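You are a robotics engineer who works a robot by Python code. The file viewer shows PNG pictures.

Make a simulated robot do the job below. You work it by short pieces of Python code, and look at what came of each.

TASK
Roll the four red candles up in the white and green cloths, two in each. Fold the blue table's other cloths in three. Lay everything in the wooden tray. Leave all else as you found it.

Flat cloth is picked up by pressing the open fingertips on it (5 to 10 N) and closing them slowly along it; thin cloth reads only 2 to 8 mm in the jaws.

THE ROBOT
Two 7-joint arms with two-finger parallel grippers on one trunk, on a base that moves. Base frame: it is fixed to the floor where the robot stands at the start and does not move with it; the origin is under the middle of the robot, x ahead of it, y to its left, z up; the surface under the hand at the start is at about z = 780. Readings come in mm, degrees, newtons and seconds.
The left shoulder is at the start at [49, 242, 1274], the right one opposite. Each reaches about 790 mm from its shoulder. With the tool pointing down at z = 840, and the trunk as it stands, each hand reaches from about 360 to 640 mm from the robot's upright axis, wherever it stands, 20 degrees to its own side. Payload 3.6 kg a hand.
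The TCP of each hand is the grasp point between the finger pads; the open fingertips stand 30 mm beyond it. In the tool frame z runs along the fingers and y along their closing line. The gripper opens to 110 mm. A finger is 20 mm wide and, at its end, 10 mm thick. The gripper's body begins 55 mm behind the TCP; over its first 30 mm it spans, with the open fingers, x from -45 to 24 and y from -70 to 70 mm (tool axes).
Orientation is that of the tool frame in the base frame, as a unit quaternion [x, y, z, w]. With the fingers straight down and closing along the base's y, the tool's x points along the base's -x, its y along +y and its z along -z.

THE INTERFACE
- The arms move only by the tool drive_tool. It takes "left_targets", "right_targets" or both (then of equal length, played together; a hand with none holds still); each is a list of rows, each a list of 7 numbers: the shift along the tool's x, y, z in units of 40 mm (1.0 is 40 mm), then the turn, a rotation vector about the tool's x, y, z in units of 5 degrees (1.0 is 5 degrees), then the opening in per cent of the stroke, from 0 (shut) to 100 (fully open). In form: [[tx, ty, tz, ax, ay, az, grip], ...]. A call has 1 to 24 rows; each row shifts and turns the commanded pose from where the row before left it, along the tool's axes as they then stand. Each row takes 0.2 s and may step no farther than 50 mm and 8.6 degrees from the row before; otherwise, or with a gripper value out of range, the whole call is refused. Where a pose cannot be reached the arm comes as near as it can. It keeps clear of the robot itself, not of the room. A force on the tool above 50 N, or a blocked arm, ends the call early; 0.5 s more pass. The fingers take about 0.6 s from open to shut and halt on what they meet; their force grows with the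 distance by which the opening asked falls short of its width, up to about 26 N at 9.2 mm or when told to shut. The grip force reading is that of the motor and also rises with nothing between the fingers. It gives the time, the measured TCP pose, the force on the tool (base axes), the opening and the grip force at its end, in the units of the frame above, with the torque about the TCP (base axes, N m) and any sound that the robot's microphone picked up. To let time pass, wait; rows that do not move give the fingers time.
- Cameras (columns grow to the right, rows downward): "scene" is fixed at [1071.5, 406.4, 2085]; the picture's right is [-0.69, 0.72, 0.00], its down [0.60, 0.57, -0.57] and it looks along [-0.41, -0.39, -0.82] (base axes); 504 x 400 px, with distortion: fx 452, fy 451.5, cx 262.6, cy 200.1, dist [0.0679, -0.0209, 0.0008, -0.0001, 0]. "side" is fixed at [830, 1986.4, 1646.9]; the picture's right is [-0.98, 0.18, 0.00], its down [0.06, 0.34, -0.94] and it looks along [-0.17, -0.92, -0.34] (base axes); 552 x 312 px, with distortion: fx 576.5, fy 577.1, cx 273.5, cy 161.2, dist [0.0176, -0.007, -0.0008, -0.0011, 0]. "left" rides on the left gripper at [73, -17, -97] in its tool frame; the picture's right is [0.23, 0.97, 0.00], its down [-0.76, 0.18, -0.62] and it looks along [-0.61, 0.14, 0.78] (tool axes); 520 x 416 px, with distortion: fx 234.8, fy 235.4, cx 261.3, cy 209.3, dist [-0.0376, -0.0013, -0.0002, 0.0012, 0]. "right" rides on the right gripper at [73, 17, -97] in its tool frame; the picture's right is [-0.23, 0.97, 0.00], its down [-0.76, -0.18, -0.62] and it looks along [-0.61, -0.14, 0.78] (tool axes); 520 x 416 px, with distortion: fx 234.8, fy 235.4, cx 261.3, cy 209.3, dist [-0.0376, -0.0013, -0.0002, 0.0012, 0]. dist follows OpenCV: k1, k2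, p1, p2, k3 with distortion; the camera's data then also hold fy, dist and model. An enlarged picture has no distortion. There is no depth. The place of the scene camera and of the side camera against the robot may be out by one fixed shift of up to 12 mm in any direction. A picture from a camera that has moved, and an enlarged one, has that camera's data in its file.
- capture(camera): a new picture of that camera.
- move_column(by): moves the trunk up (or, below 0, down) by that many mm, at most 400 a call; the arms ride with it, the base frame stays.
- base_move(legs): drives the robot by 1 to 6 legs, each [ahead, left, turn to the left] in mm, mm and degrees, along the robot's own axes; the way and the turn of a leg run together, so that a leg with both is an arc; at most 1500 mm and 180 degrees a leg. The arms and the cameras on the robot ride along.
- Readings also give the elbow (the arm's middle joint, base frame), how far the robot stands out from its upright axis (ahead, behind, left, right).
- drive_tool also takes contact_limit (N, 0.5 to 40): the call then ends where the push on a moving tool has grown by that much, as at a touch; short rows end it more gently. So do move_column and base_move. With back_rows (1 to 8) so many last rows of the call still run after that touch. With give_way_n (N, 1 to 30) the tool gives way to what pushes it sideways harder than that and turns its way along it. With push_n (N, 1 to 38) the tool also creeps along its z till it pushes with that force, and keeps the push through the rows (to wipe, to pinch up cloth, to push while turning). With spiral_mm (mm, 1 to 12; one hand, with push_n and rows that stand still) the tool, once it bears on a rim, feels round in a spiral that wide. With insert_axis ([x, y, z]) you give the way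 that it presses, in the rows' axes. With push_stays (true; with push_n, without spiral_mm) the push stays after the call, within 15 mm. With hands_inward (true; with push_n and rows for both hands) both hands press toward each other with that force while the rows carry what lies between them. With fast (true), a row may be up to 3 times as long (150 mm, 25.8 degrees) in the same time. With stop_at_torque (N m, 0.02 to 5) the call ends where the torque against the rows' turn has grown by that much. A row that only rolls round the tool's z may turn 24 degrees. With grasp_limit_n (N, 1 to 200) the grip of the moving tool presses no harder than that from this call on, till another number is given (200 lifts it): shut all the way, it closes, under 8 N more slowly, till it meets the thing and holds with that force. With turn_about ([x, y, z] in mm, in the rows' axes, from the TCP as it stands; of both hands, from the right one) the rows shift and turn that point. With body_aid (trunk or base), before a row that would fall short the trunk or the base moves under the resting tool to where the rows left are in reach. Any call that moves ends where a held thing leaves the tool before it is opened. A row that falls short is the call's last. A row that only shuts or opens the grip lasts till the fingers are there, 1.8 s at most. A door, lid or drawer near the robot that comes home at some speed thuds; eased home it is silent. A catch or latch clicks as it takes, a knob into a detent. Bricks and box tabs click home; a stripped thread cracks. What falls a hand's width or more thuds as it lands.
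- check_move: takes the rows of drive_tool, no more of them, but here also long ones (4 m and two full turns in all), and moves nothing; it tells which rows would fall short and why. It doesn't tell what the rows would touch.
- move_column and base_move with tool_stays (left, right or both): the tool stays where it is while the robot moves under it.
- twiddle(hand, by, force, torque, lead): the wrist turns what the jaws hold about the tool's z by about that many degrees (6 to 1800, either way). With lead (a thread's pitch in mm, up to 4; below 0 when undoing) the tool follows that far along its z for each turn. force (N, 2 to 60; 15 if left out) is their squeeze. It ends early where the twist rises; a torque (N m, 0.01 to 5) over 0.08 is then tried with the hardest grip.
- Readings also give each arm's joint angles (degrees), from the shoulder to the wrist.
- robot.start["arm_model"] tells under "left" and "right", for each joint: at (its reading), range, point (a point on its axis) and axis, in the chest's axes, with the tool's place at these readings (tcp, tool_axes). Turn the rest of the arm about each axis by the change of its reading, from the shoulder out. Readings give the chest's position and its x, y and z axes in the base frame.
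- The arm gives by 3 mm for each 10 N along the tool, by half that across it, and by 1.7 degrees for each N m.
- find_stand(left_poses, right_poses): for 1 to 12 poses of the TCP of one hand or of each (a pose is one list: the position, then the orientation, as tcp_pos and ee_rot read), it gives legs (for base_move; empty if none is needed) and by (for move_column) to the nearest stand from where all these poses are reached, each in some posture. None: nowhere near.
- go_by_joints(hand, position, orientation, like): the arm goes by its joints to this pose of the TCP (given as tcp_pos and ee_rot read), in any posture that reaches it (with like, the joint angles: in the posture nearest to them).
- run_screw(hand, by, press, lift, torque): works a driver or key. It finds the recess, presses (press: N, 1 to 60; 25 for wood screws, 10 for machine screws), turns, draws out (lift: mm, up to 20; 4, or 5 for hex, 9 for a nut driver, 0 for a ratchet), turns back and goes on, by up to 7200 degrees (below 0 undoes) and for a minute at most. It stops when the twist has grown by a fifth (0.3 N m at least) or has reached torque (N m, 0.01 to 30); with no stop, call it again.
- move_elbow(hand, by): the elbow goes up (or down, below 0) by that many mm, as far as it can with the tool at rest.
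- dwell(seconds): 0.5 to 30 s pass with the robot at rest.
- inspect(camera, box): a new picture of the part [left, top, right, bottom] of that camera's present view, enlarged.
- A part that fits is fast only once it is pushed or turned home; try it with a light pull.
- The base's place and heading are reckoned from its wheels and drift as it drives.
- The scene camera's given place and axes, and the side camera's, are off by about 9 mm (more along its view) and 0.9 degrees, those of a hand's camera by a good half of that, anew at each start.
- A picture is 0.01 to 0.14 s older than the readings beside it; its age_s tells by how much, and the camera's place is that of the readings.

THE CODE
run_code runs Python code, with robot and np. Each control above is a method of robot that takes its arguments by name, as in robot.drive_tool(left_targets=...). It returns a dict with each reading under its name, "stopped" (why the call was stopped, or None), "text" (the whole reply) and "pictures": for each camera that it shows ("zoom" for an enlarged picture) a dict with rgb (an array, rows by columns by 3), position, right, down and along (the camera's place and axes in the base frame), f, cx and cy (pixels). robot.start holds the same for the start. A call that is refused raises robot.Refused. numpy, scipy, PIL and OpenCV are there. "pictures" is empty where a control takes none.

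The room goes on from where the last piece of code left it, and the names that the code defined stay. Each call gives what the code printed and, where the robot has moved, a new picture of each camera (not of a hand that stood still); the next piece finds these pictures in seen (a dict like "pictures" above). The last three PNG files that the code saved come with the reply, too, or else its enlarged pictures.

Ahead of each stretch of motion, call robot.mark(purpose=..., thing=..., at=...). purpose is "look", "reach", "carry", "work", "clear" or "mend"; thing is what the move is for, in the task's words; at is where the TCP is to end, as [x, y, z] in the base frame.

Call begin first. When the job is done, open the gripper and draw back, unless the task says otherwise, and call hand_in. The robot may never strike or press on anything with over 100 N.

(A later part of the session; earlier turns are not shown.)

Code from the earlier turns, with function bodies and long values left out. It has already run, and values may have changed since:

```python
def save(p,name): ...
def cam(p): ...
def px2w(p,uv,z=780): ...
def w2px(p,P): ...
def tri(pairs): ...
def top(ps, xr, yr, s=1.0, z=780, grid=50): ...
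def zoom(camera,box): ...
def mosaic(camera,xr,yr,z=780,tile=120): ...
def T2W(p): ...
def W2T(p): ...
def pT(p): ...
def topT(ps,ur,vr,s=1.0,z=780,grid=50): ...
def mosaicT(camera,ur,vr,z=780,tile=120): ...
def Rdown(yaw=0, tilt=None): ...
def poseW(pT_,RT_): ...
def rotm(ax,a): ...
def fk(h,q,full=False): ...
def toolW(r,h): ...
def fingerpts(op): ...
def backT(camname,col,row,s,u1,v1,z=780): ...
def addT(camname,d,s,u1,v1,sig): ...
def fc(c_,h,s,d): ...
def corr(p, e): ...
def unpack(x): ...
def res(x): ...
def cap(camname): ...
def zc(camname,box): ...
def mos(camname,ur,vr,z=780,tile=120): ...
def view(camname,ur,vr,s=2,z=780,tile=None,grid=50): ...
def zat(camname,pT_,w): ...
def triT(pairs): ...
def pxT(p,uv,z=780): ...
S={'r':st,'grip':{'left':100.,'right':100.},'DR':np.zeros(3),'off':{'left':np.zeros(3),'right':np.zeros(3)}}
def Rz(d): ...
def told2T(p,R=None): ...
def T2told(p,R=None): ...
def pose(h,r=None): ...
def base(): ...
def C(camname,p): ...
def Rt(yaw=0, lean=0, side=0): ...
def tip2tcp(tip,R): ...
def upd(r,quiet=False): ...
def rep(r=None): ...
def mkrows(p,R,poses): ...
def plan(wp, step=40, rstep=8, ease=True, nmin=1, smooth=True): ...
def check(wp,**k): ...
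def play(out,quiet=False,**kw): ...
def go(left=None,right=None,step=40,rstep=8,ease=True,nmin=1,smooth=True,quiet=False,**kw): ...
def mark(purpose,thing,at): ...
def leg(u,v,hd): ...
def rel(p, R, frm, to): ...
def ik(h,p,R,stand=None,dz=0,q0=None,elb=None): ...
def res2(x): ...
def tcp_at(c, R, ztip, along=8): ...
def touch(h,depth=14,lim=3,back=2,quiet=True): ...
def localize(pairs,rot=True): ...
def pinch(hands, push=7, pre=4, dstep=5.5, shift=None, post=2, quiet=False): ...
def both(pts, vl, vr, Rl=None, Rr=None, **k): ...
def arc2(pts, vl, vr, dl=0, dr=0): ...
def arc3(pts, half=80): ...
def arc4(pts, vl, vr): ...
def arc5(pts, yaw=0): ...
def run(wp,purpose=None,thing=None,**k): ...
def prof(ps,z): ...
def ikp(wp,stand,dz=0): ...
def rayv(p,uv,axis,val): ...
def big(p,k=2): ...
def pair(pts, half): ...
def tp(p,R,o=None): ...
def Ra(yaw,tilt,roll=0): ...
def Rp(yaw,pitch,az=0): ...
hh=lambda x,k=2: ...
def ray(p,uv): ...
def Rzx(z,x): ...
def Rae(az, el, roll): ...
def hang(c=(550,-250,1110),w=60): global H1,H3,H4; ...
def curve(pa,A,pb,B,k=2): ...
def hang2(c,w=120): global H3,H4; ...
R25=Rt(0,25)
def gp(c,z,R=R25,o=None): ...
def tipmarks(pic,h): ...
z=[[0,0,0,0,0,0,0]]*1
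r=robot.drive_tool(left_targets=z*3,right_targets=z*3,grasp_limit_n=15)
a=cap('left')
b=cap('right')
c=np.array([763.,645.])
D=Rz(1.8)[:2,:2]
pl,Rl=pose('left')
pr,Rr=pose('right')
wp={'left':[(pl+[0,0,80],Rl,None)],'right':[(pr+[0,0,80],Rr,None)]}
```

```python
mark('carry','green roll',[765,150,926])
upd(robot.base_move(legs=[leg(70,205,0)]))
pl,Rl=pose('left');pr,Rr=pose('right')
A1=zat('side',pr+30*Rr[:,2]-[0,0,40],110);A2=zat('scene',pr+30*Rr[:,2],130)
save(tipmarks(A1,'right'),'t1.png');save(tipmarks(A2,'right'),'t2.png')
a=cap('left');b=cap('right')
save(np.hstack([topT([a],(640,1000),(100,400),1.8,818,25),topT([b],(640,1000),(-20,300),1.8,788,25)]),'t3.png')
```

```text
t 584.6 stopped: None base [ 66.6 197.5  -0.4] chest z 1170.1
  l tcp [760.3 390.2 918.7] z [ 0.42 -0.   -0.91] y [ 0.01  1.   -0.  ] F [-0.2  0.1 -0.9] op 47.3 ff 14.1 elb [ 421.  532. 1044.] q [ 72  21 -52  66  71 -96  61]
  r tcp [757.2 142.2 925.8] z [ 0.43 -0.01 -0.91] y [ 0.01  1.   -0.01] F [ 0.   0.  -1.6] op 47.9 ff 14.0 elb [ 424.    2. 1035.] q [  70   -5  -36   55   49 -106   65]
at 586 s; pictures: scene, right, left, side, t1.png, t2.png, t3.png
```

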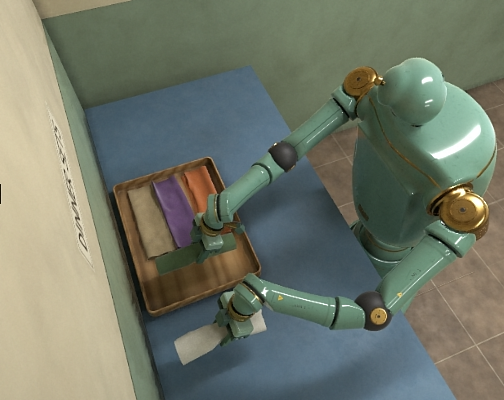

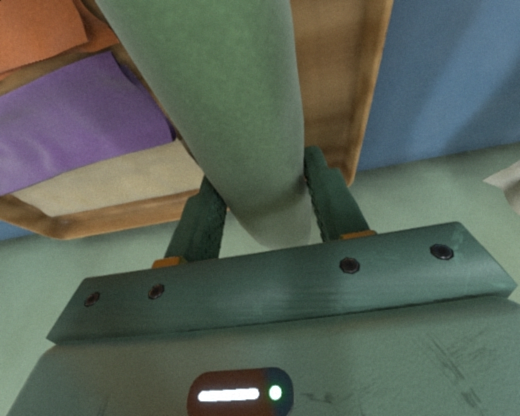

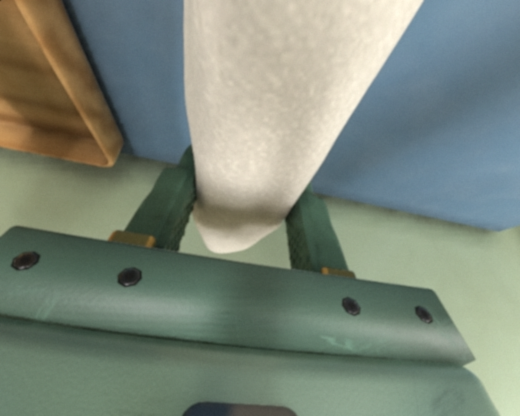

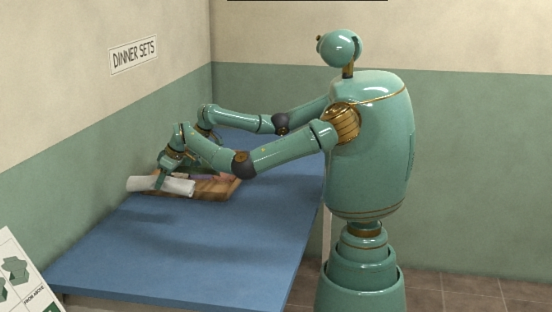

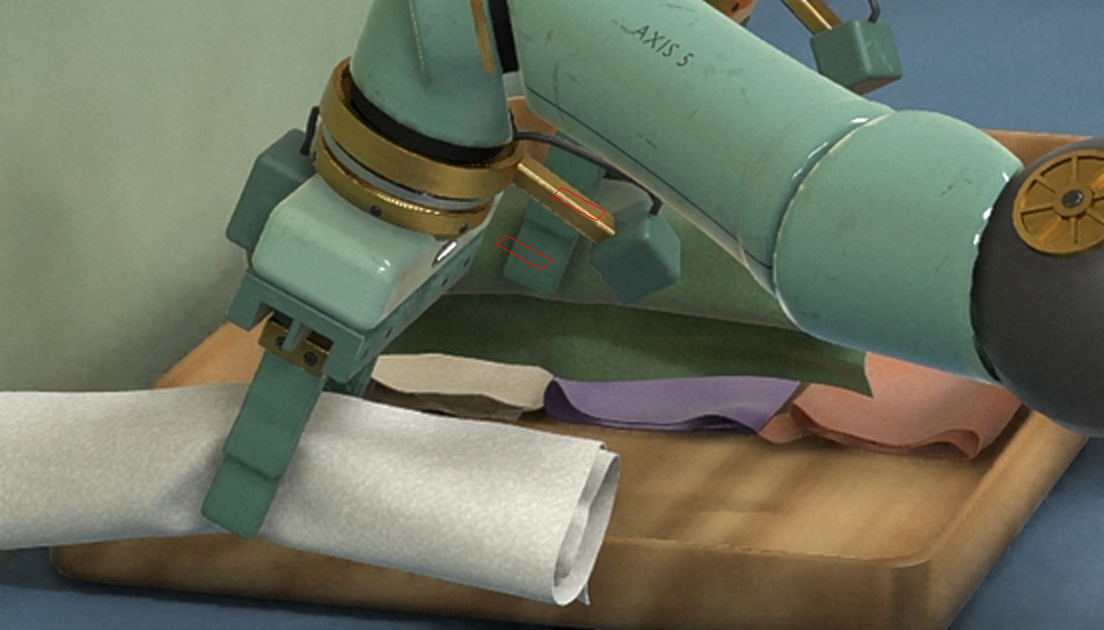

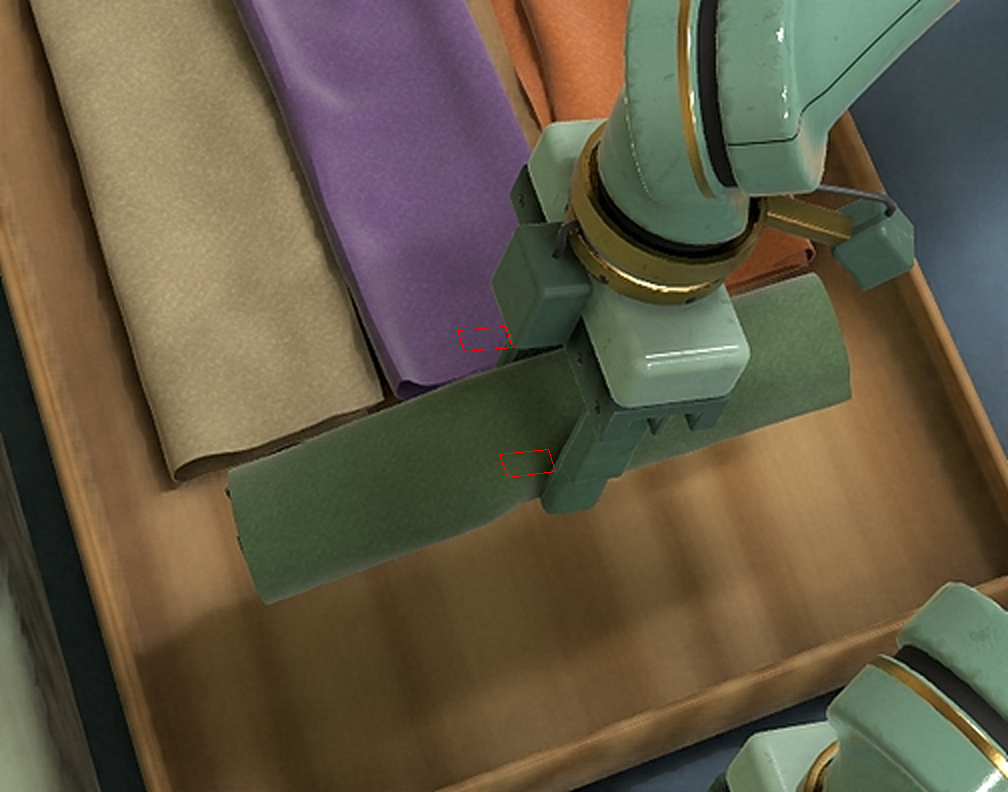

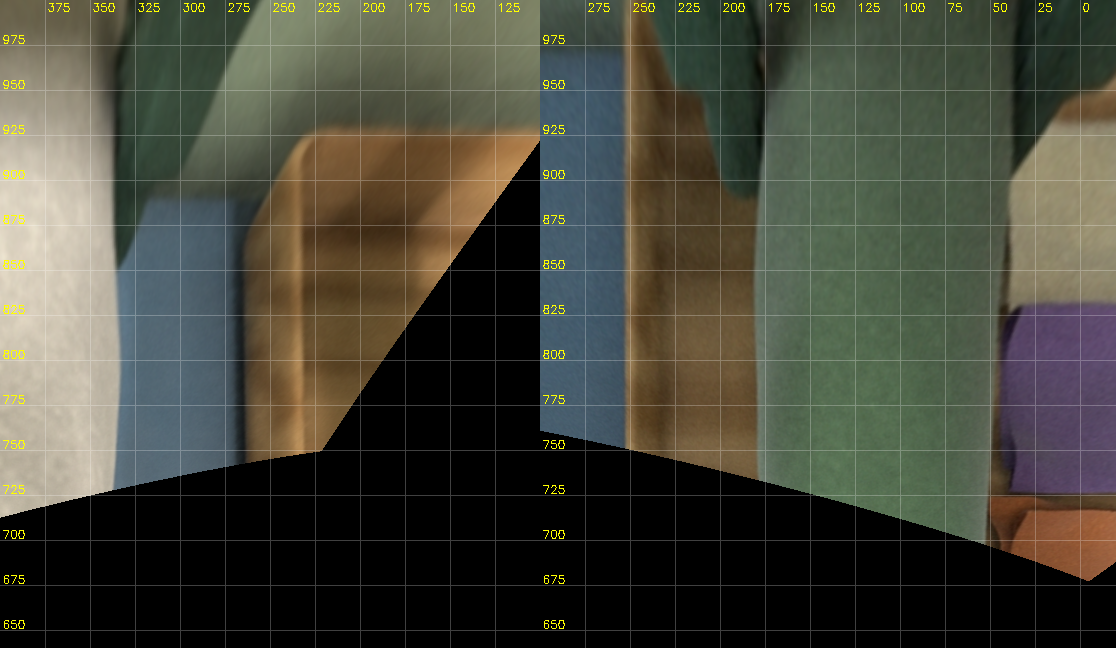

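```python
localize([((760,150),(760,167))],rot=False)
wp={'right':[gp((765,168),852),gp((765,156),838),gp((765,130),815),gp((765,112),799),gp((765,107),794.5)]}
run(wp,'carry','green roll',step=11)
pl,Rl=pose('left');pr,Rr=pose('right')
A1=zat('side',[750,107,810],110);A2=zat('scene',[760,110,800],130)
save(big(A1),'t1.png');save(tipmarks(A2,'right'),'t2.png')
```

```text
turn 0 rest [[0.0, 0.0]] base [ 66.6 214.5  -0.4]
t 589.7 stopped: None base [ 66.7 214.5  -0.4] chest z 1170.3
  l tcp [759.9 408.  918.8] z [ 0.42 -0.   -0.91] y [ 0.01  1.   -0.  ] F [-0.4  0.2 -1.1] op 47.1 ff 13.6 elb [ 421.  549. 1045.] q [ 72  21 -52  66  71 -96  61]
  r tcp [757.9 108.9 824.6] z [ 0.43  0.01 -0.9 ] y [-0.    1.    0.01] F [0.6 1.4 3.2] op 47.7 ff 13.4 elb [404. -16. 995.] q [ 62   1 -39  52  44 -87  55]
   right joints allow a turn about the tool's z of : [140.0, -240.0]
at 590 s; pictures: scene, right, side, t1.png, t2.png
```

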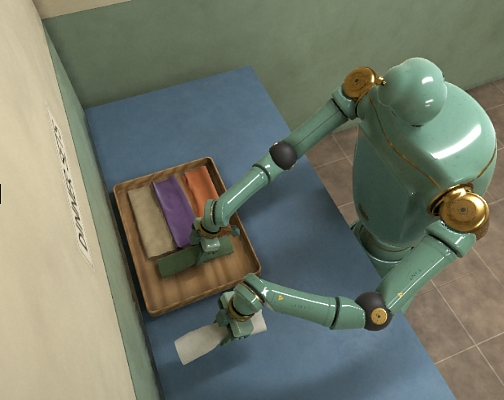

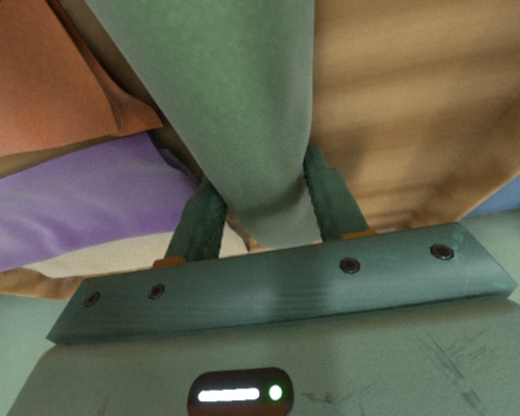

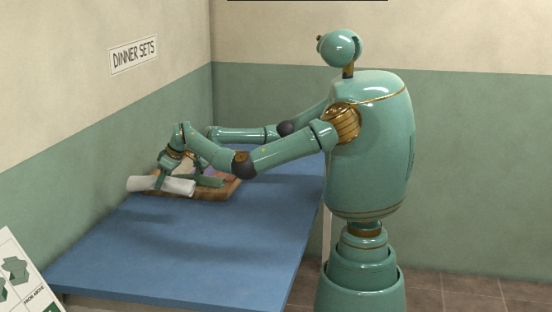

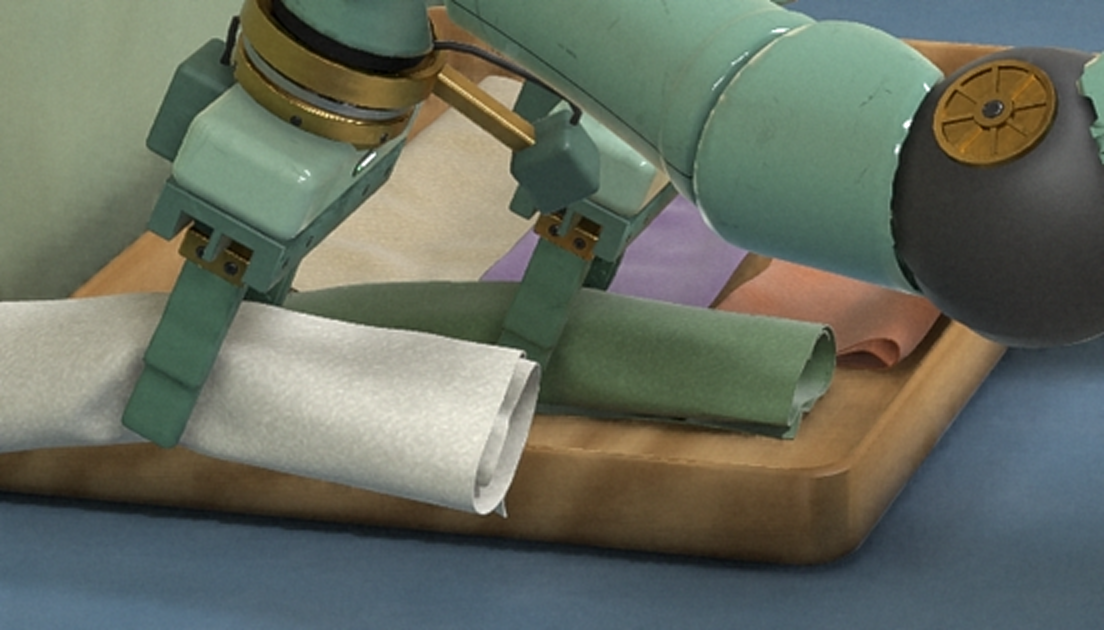

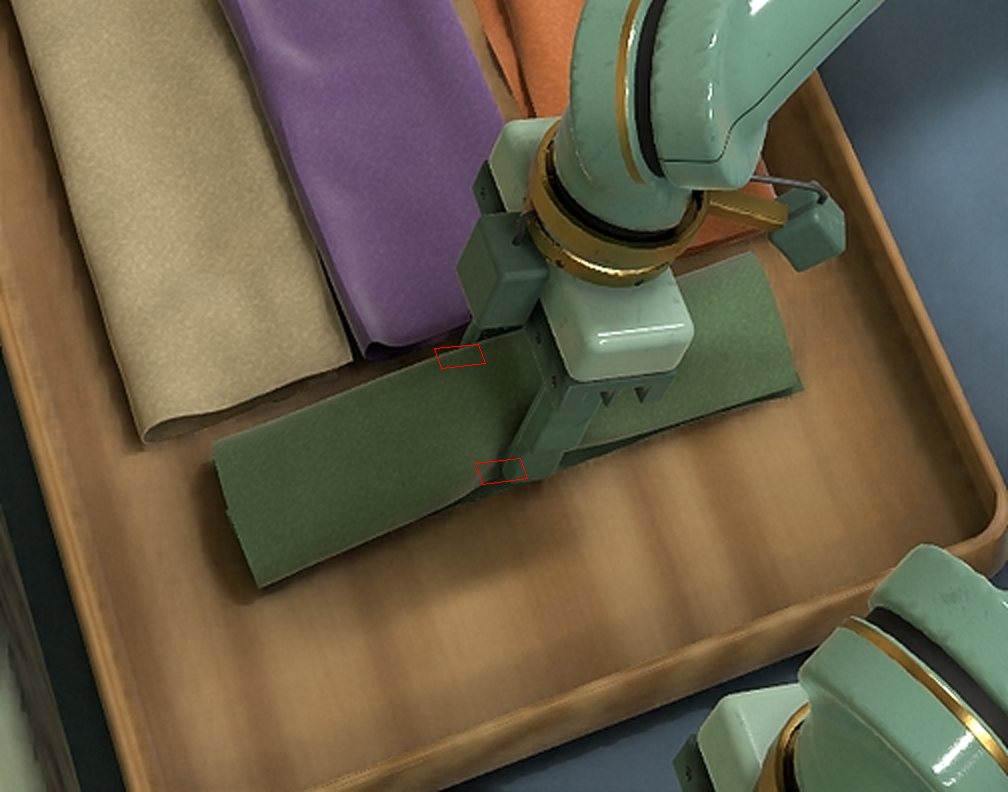

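```python
mark('clear','green roll',gp((745,70),900)[0])
pr,Rr=pose('right')
S['grip']['right']=48/1.1
go(right=[(pr,Rr,55),(pr+[0,0,1],Rr,62)],nmin=3,quiet=True)
wp={'right':[gp((762,108),830,o=64),gp((752,95),875,o=64),gp((740,60),905,o=64)]}
run(wp,None,step=25)
A1=zat('side',[750,107,810],110);A2=zat('scene',[760,110,800],130)
save(big(A1),'t1.png');save(big(A2),'t2.png')
save(view('scene',(560,960),(-20,300),2.2,795,grid=25),'t3.png')
```

```text
t 593.2 stopped: None base [ 66.6 214.5  -0.4] chest z 1170.3
  l tcp [760.3 407.6 918.4] z [ 0.42 -0.   -0.91] y [ 0.01  1.   -0.  ] F [-0.3  0.2 -1.1] op 47.0 ff 13.2 elb [ 421.  549. 1044.] q [ 72  21 -52  66  71 -96  61]
  r tcp [732.9  59.5 933.2] z [ 0.42 -0.   -0.91] y [-0.  1. -0.] F [-0.1  0.2 -0.3] op 65.1 ff 0.0 elb [402. -53. 993.] q [  61    7  -28   76   58 -118   64]
   right joints allow a turn about the tool's z of : [140.0, -240.0]
at 593 s; pictures: scene, right, side, t1.png, t2.png, t3.png
```

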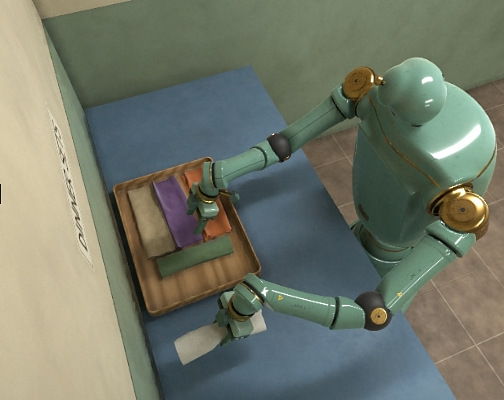

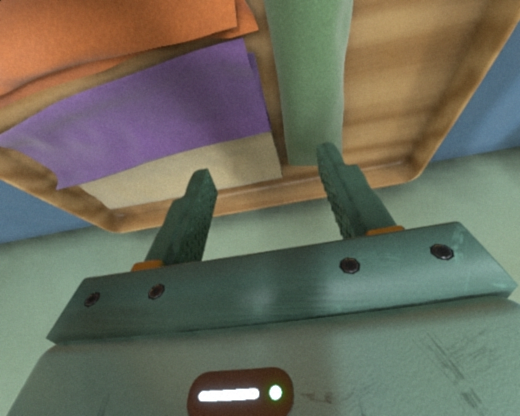

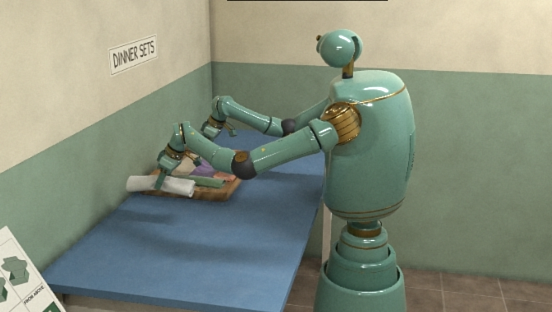

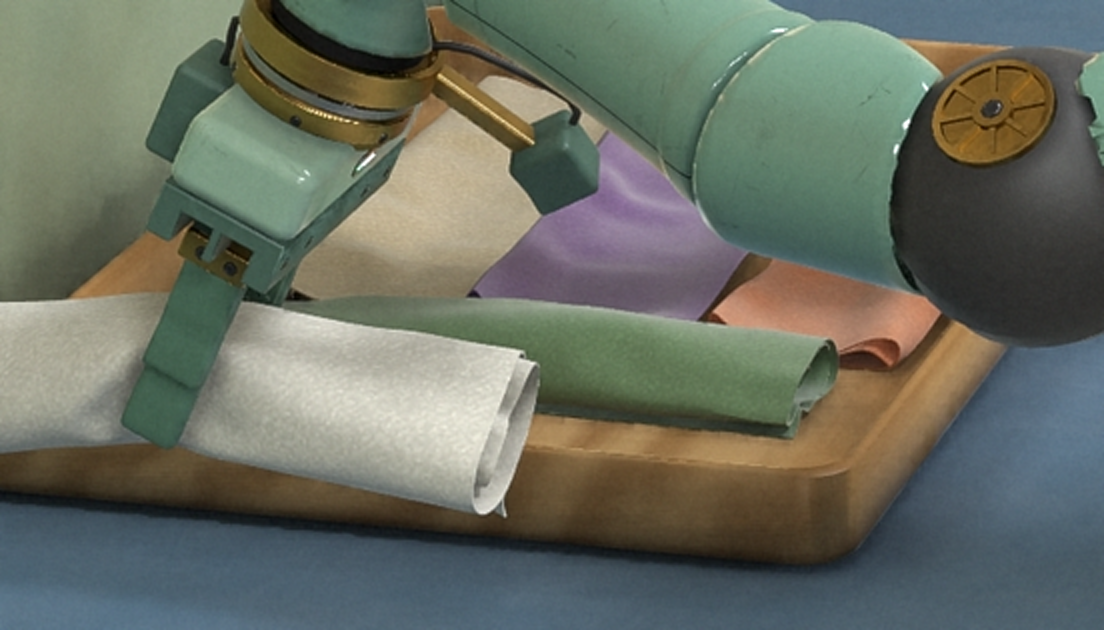

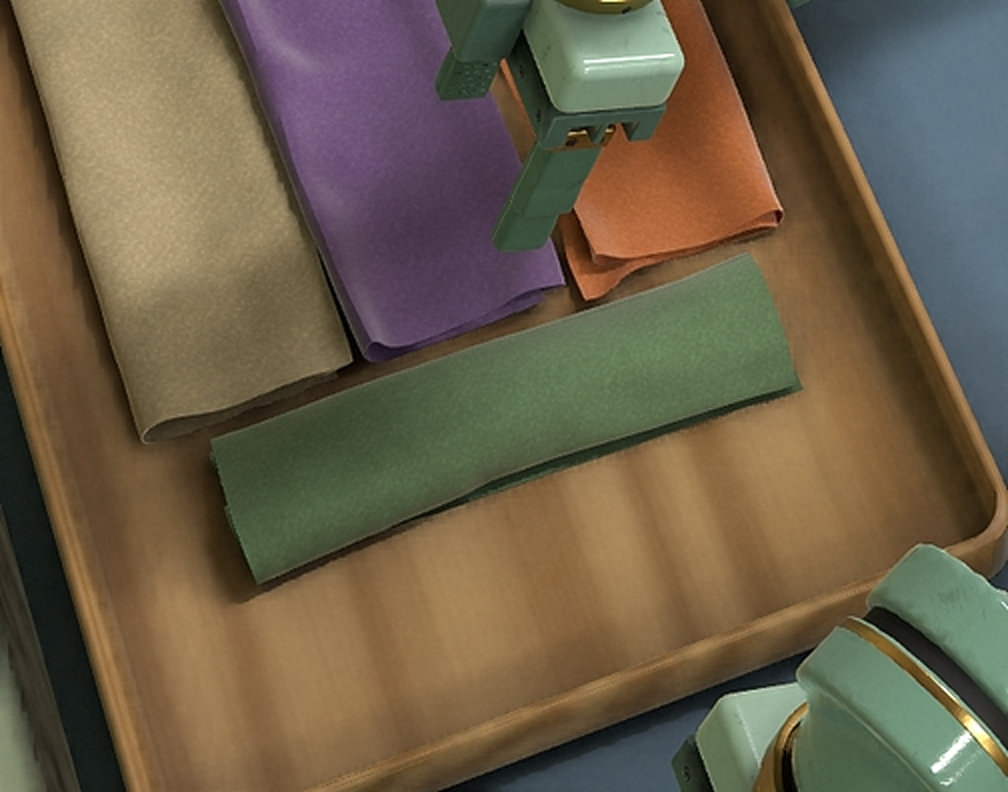

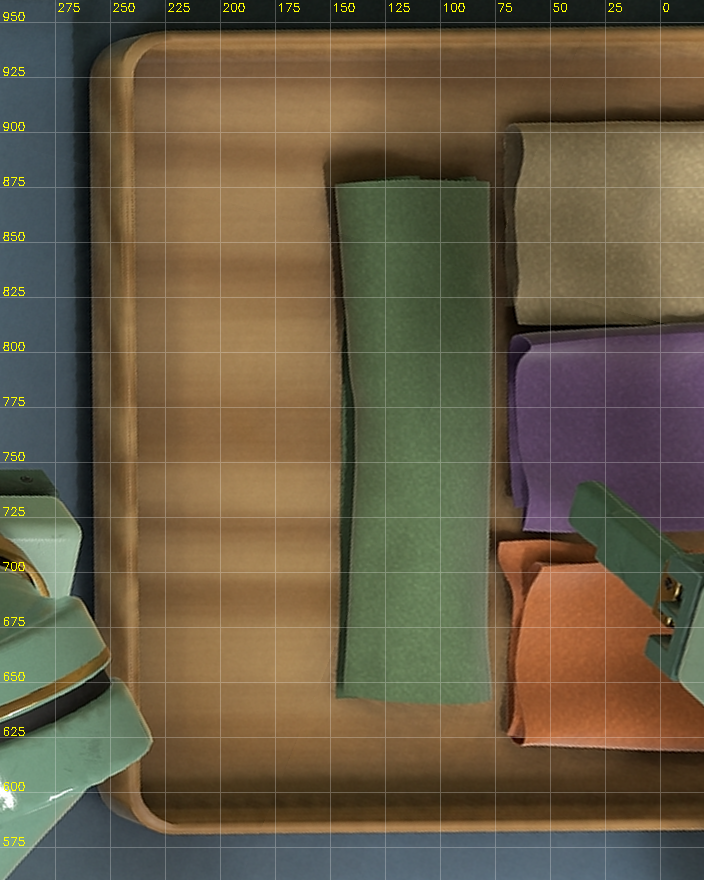

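```python
mark('carry','white roll',[761,218,918])
upd(robot.base_move(legs=[leg(68,27,base()[2])]))
pl,Rl=pose('left');pr,Rr=pose('right')
A1=zat('side',pl+30*Rl[:,2]-[0,0,40],110);A2=zat('scene',pl+30*Rl[:,2],130)
save(tipmarks(A1,'left'),'t1.png');save(tipmarks(A2,'left'),'t2.png')
a=cap('left');b=cap('right')
save(np.hstack([topT([a],(640,1000),(0,350),1.8,790,25),topT([b],(640,1000),(-280,20),1.8,790,25)]),'t3.png')
```

```text
t 600.2 stopped: None base [65.5 25.  -0.6] chest z 1170.1
  l tcp [761.6 211.3 918.6] z [ 0.42 -0.   -0.91] y [0.01 1.   0.  ] F [-0.3  0.2 -1.2] op 46.9 ff 12.8 elb [ 423.  355. 1044.] q [ 72  21 -52  66  71 -96  61]
  r tcp [ 732.7 -136.4  932.8] z [ 0.42 -0.   -0.91] y [ 0.  1. -0.] F [-0.1  0.4 -0.3] op 65.1 ff 0.0 elb [ 401. -247.  993.] q [  61    7  -28   76   58 -118   64]
at 601 s; pictures: scene, right, left, side, t1.png, t2.png, t3.png
```

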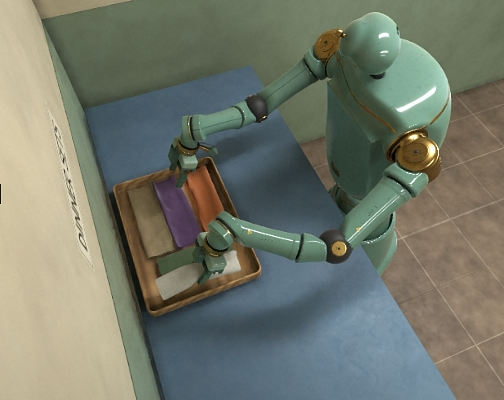

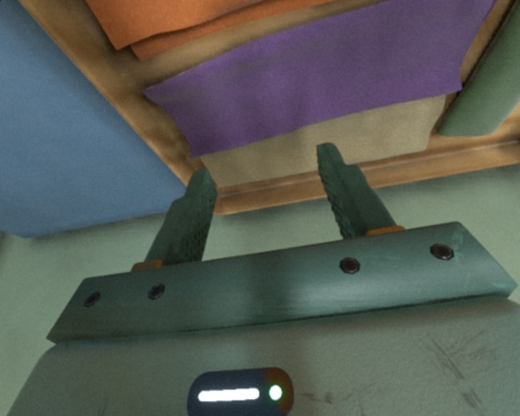

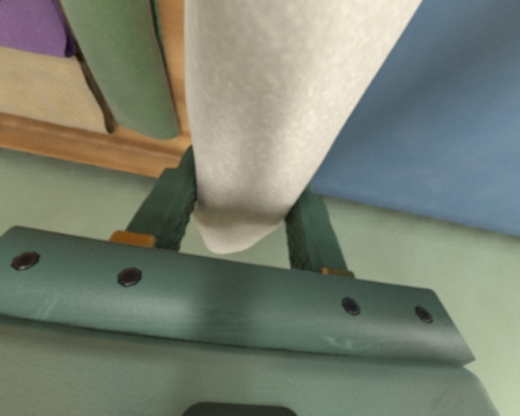

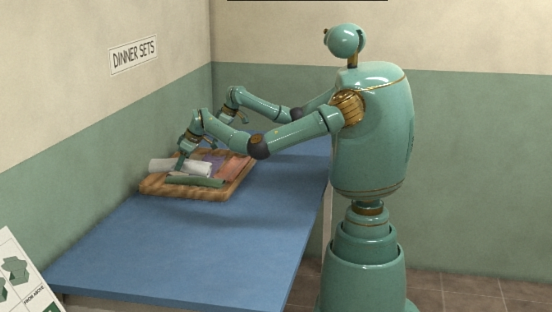

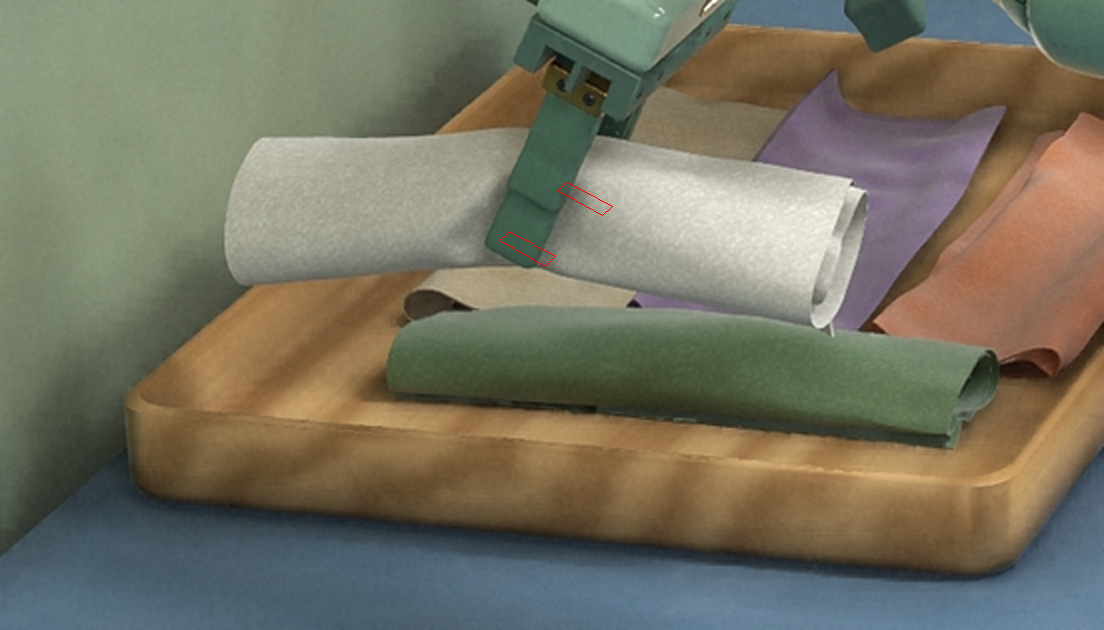

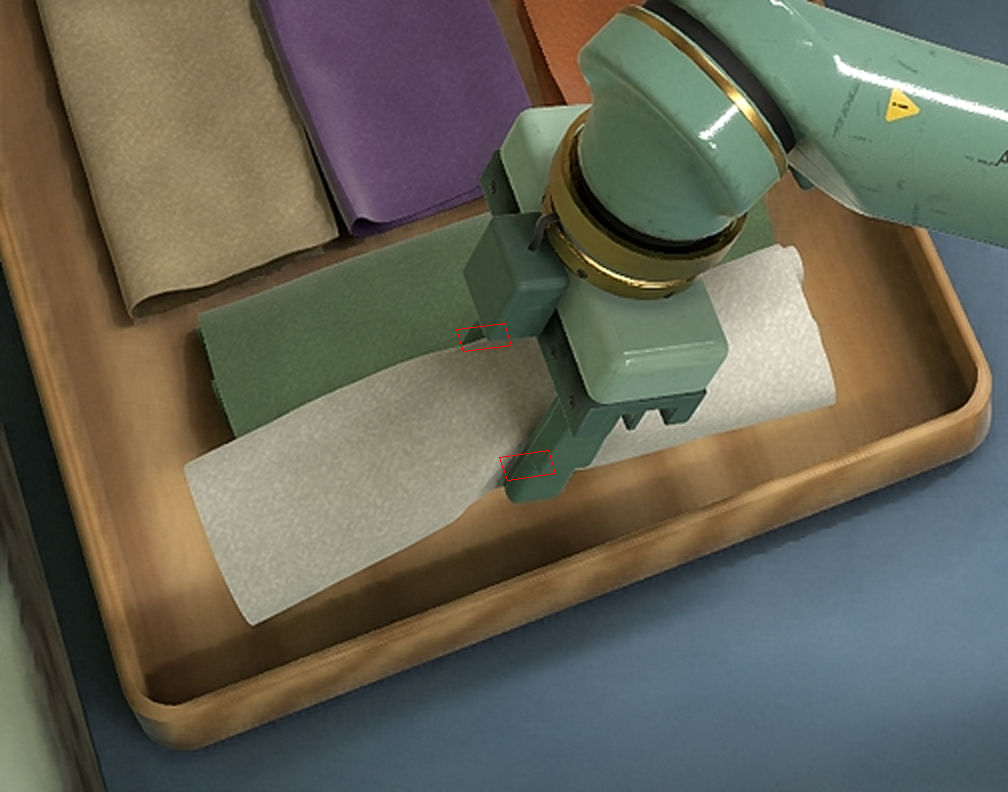

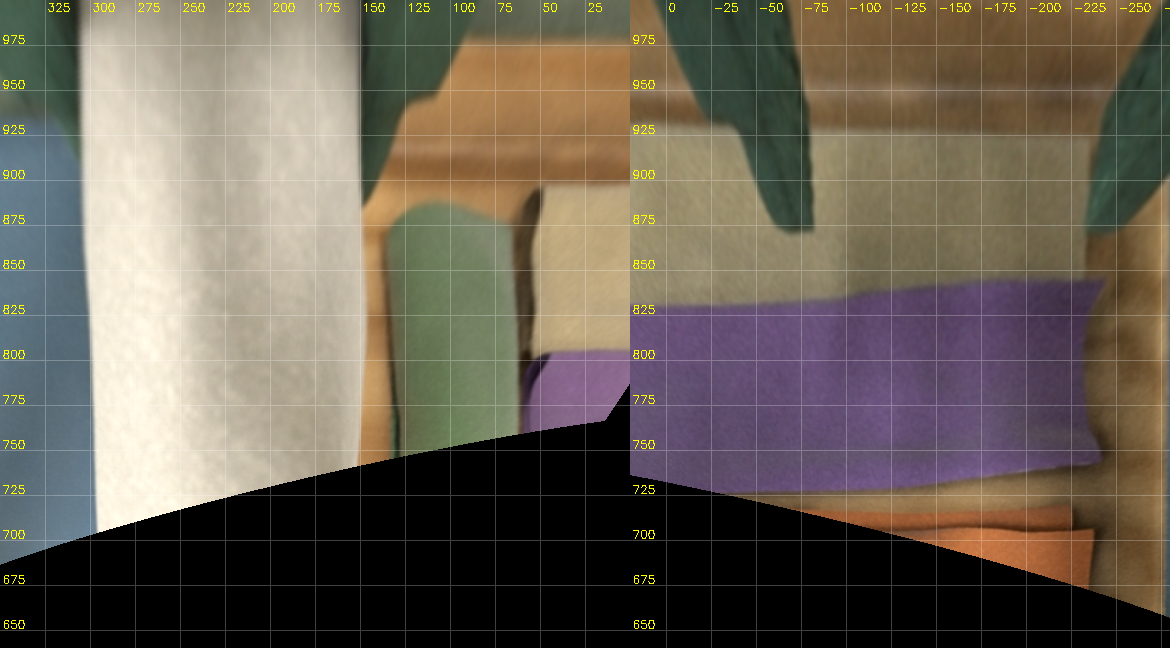

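```python
localize([((760,150),(760,159))],rot=False)
wp={'left':[gp((762,214),845),gp((762,210),824),gp((762,201),804),gp((762,192),791),gp((762,188),787)]}
run(wp,'carry','white roll',step=11)
pl,Rl=pose('left');pr,Rr=pose('right')
A1=zat('side',[760,170,810],110);A2=zat('scene',[760,160,800],130)
save(big(A1),'t1.png');save(tipmarks(A2,'left'),'t2.png')
```

```text
turn 0 rest [[0.0, 0.0]] base [65.5 34.  -0.6]
t 603.7 stopped: None base [65.4 34.3 -0.6] chest z 1170.2
  l tcp [754.1 189.1 815.1] z [ 0.42 -0.   -0.91] y [0. 1. 0.] F [-0.6  1.2  3.1] op 45.9 ff 12.4 elb [ 413.  328. 1007.] q [ 65  15 -56  55  59 -80  57]
  r tcp [ 732.4 -127.   933.2] z [ 0.42 -0.   -0.91] y [ 0.  1. -0.] F [-0.2  0.5 -0.2] op 65.1 ff 0.2 elb [ 401. -238.  993.] q [  61    7  -28   76   58 -118   64]
   left joints allow a turn about the tool's z of : [230.0, -160.0]
at 604 s; pictures: scene, left, side, t1.png, t2.png
```

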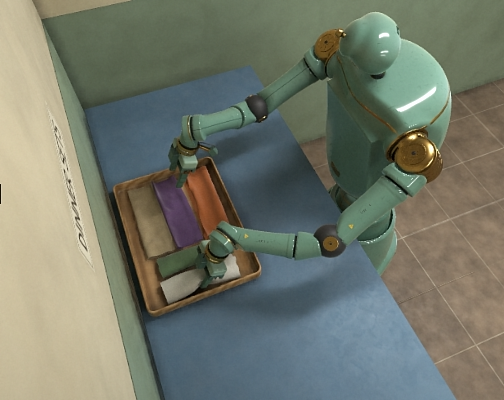

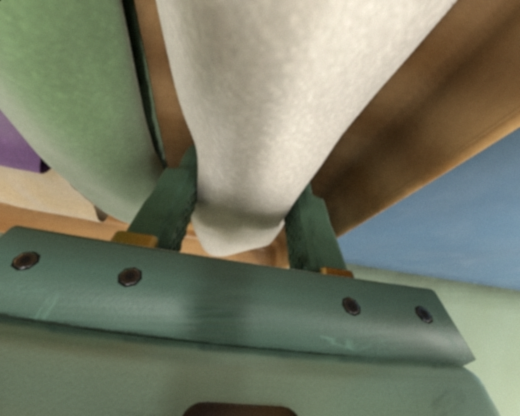

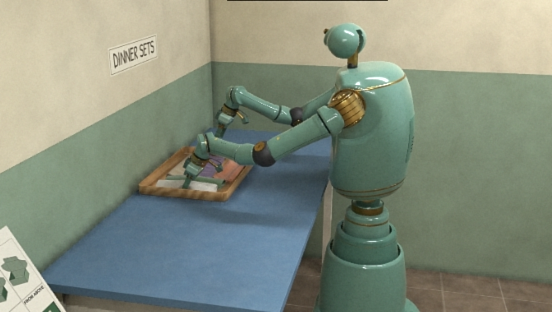

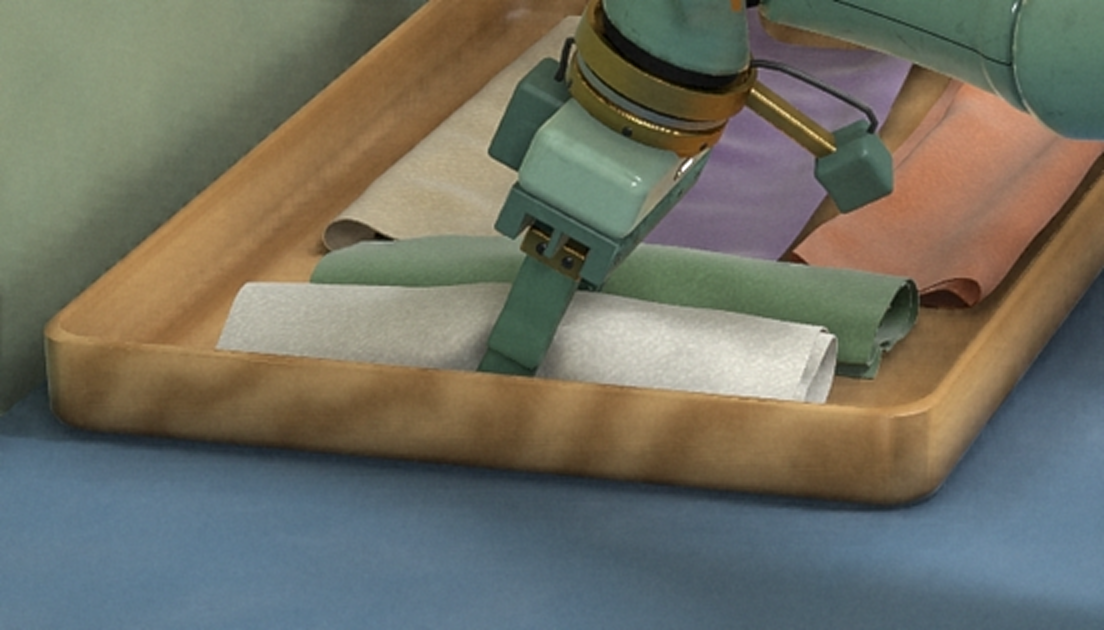

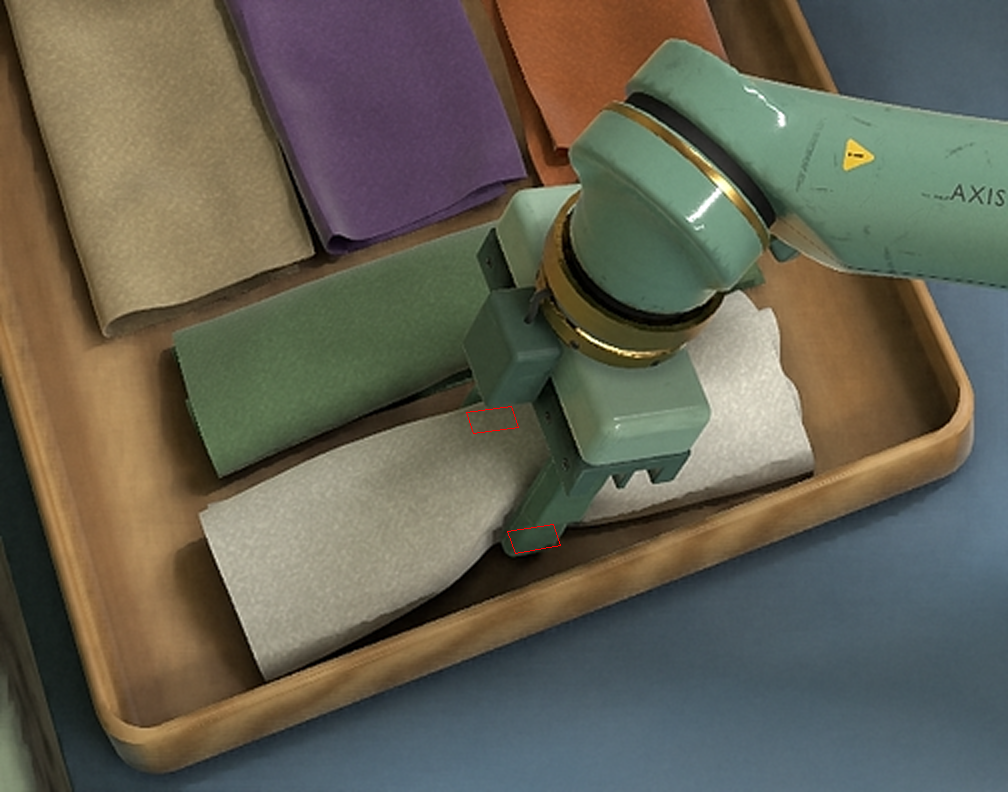

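```python
mark('clear','white roll',gp((640,260),960)[0])
pl,Rl=pose('left')
S['grip']['left']=46/1.1
go(left=[(pl,Rl,54),(pl+[0,0,1],Rl,62)],nmin=3,quiet=True)
wp={'left':[gp((759,189),830,o=66),gp((735,200),890,o=75),gp((640,270),950,o=90)]}
run(wp,None,step=28)
A1=zat('side',[760,60,800],150);A2=zat('scene',[760,160,800],130)
save(big(A1),'t1.png');save(big(A2),'t2.png')
save(view('scene',(560,970),(-280,290),1.9,792,grid=50),'t3.png')
```

```text
t 607.1 stopped: None base [65.4 34.3 -0.6] chest z 1170.0
  l tcp [631.6 269.5 977.1] z [ 0.43  0.   -0.9 ] y [-0.01  1.    0.  ] F [-0.2  0.4 -0.2] op 88.5 ff 0.0 elb [ 358.  474. 1046.] q [  64   44  -48  109   90 -117   88]
  r tcp [ 732.5 -127.3  933. ] z [ 0.42 -0.   -0.91] y [ 0.  1. -0.] F [0.1 0.3 0. ] op 65.1 ff 0.0 elb [ 401. -238.  993.] q [  61    7  -28   76   58 -118   64]
   left joints allow a turn about the tool's z of : [260.0, -80.0]
at 607 s; pictures: scene, left, side, t1.png, t2.png, t3.png
```

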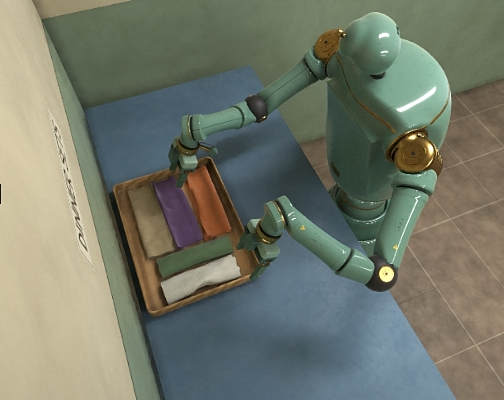

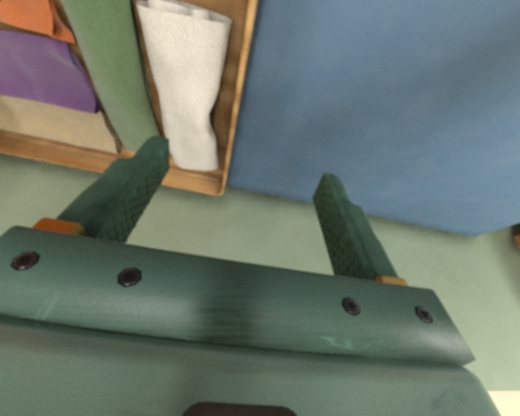

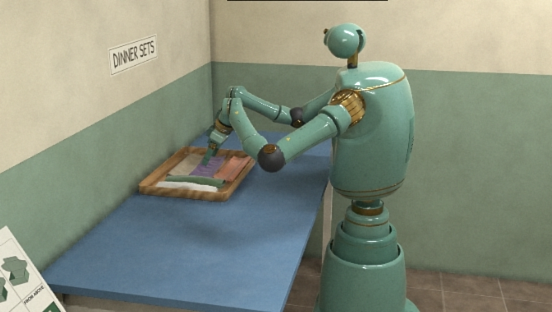

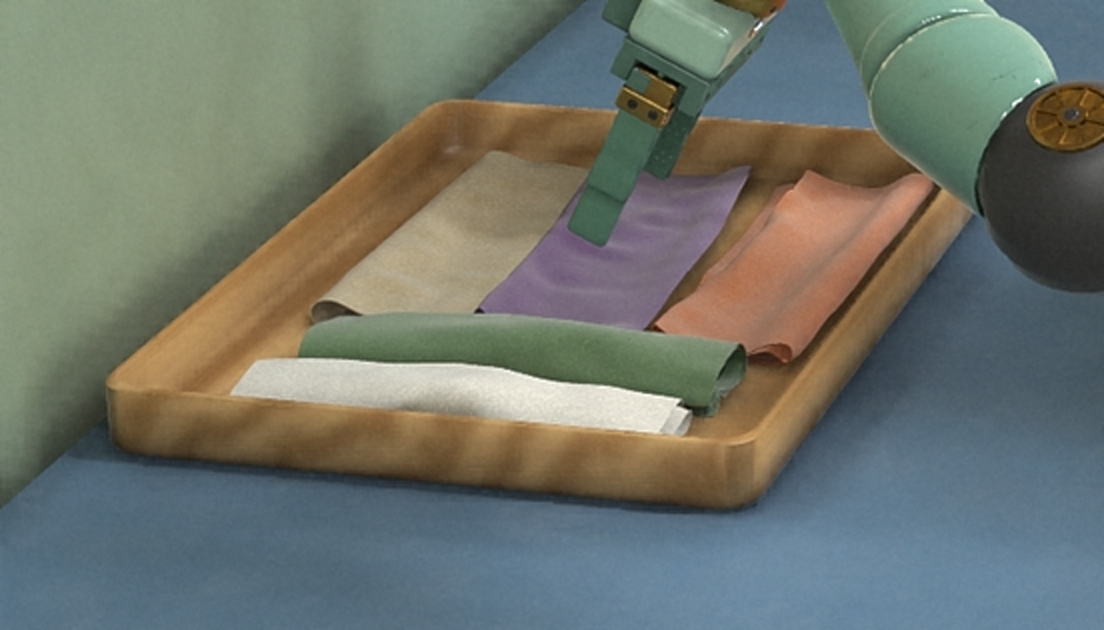

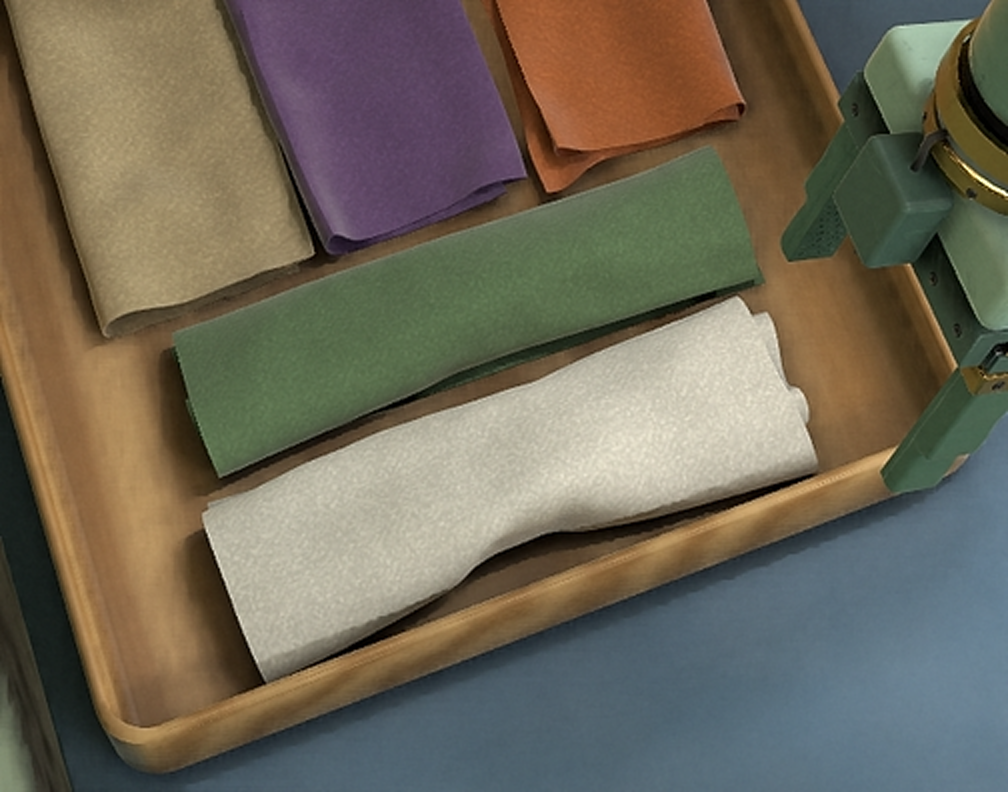

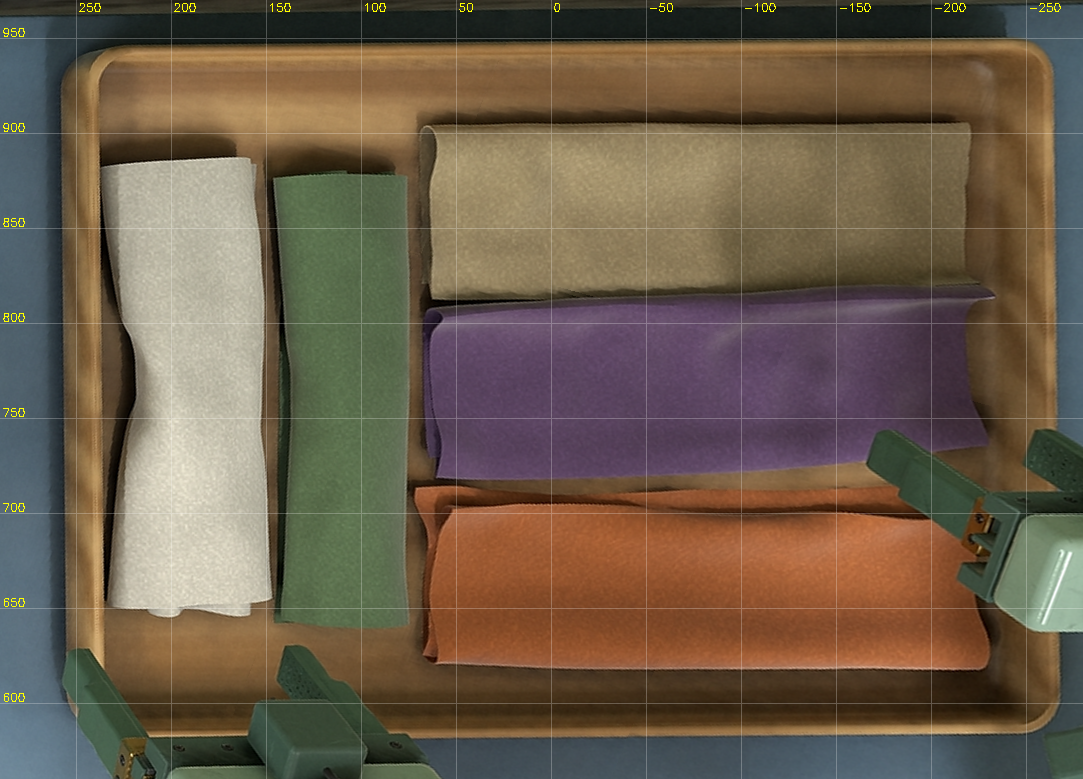

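```python
save(big(zc('left',[60,0,260,160])),'t1.png')
save(big(zat('side',[660,150,800],55)),'t2.png')
save(big(zat('scene',[800,-200,800],55)),'t3.png')
```

```text
at 607 s; pictures: t1.png, t2.png, t3.png
```

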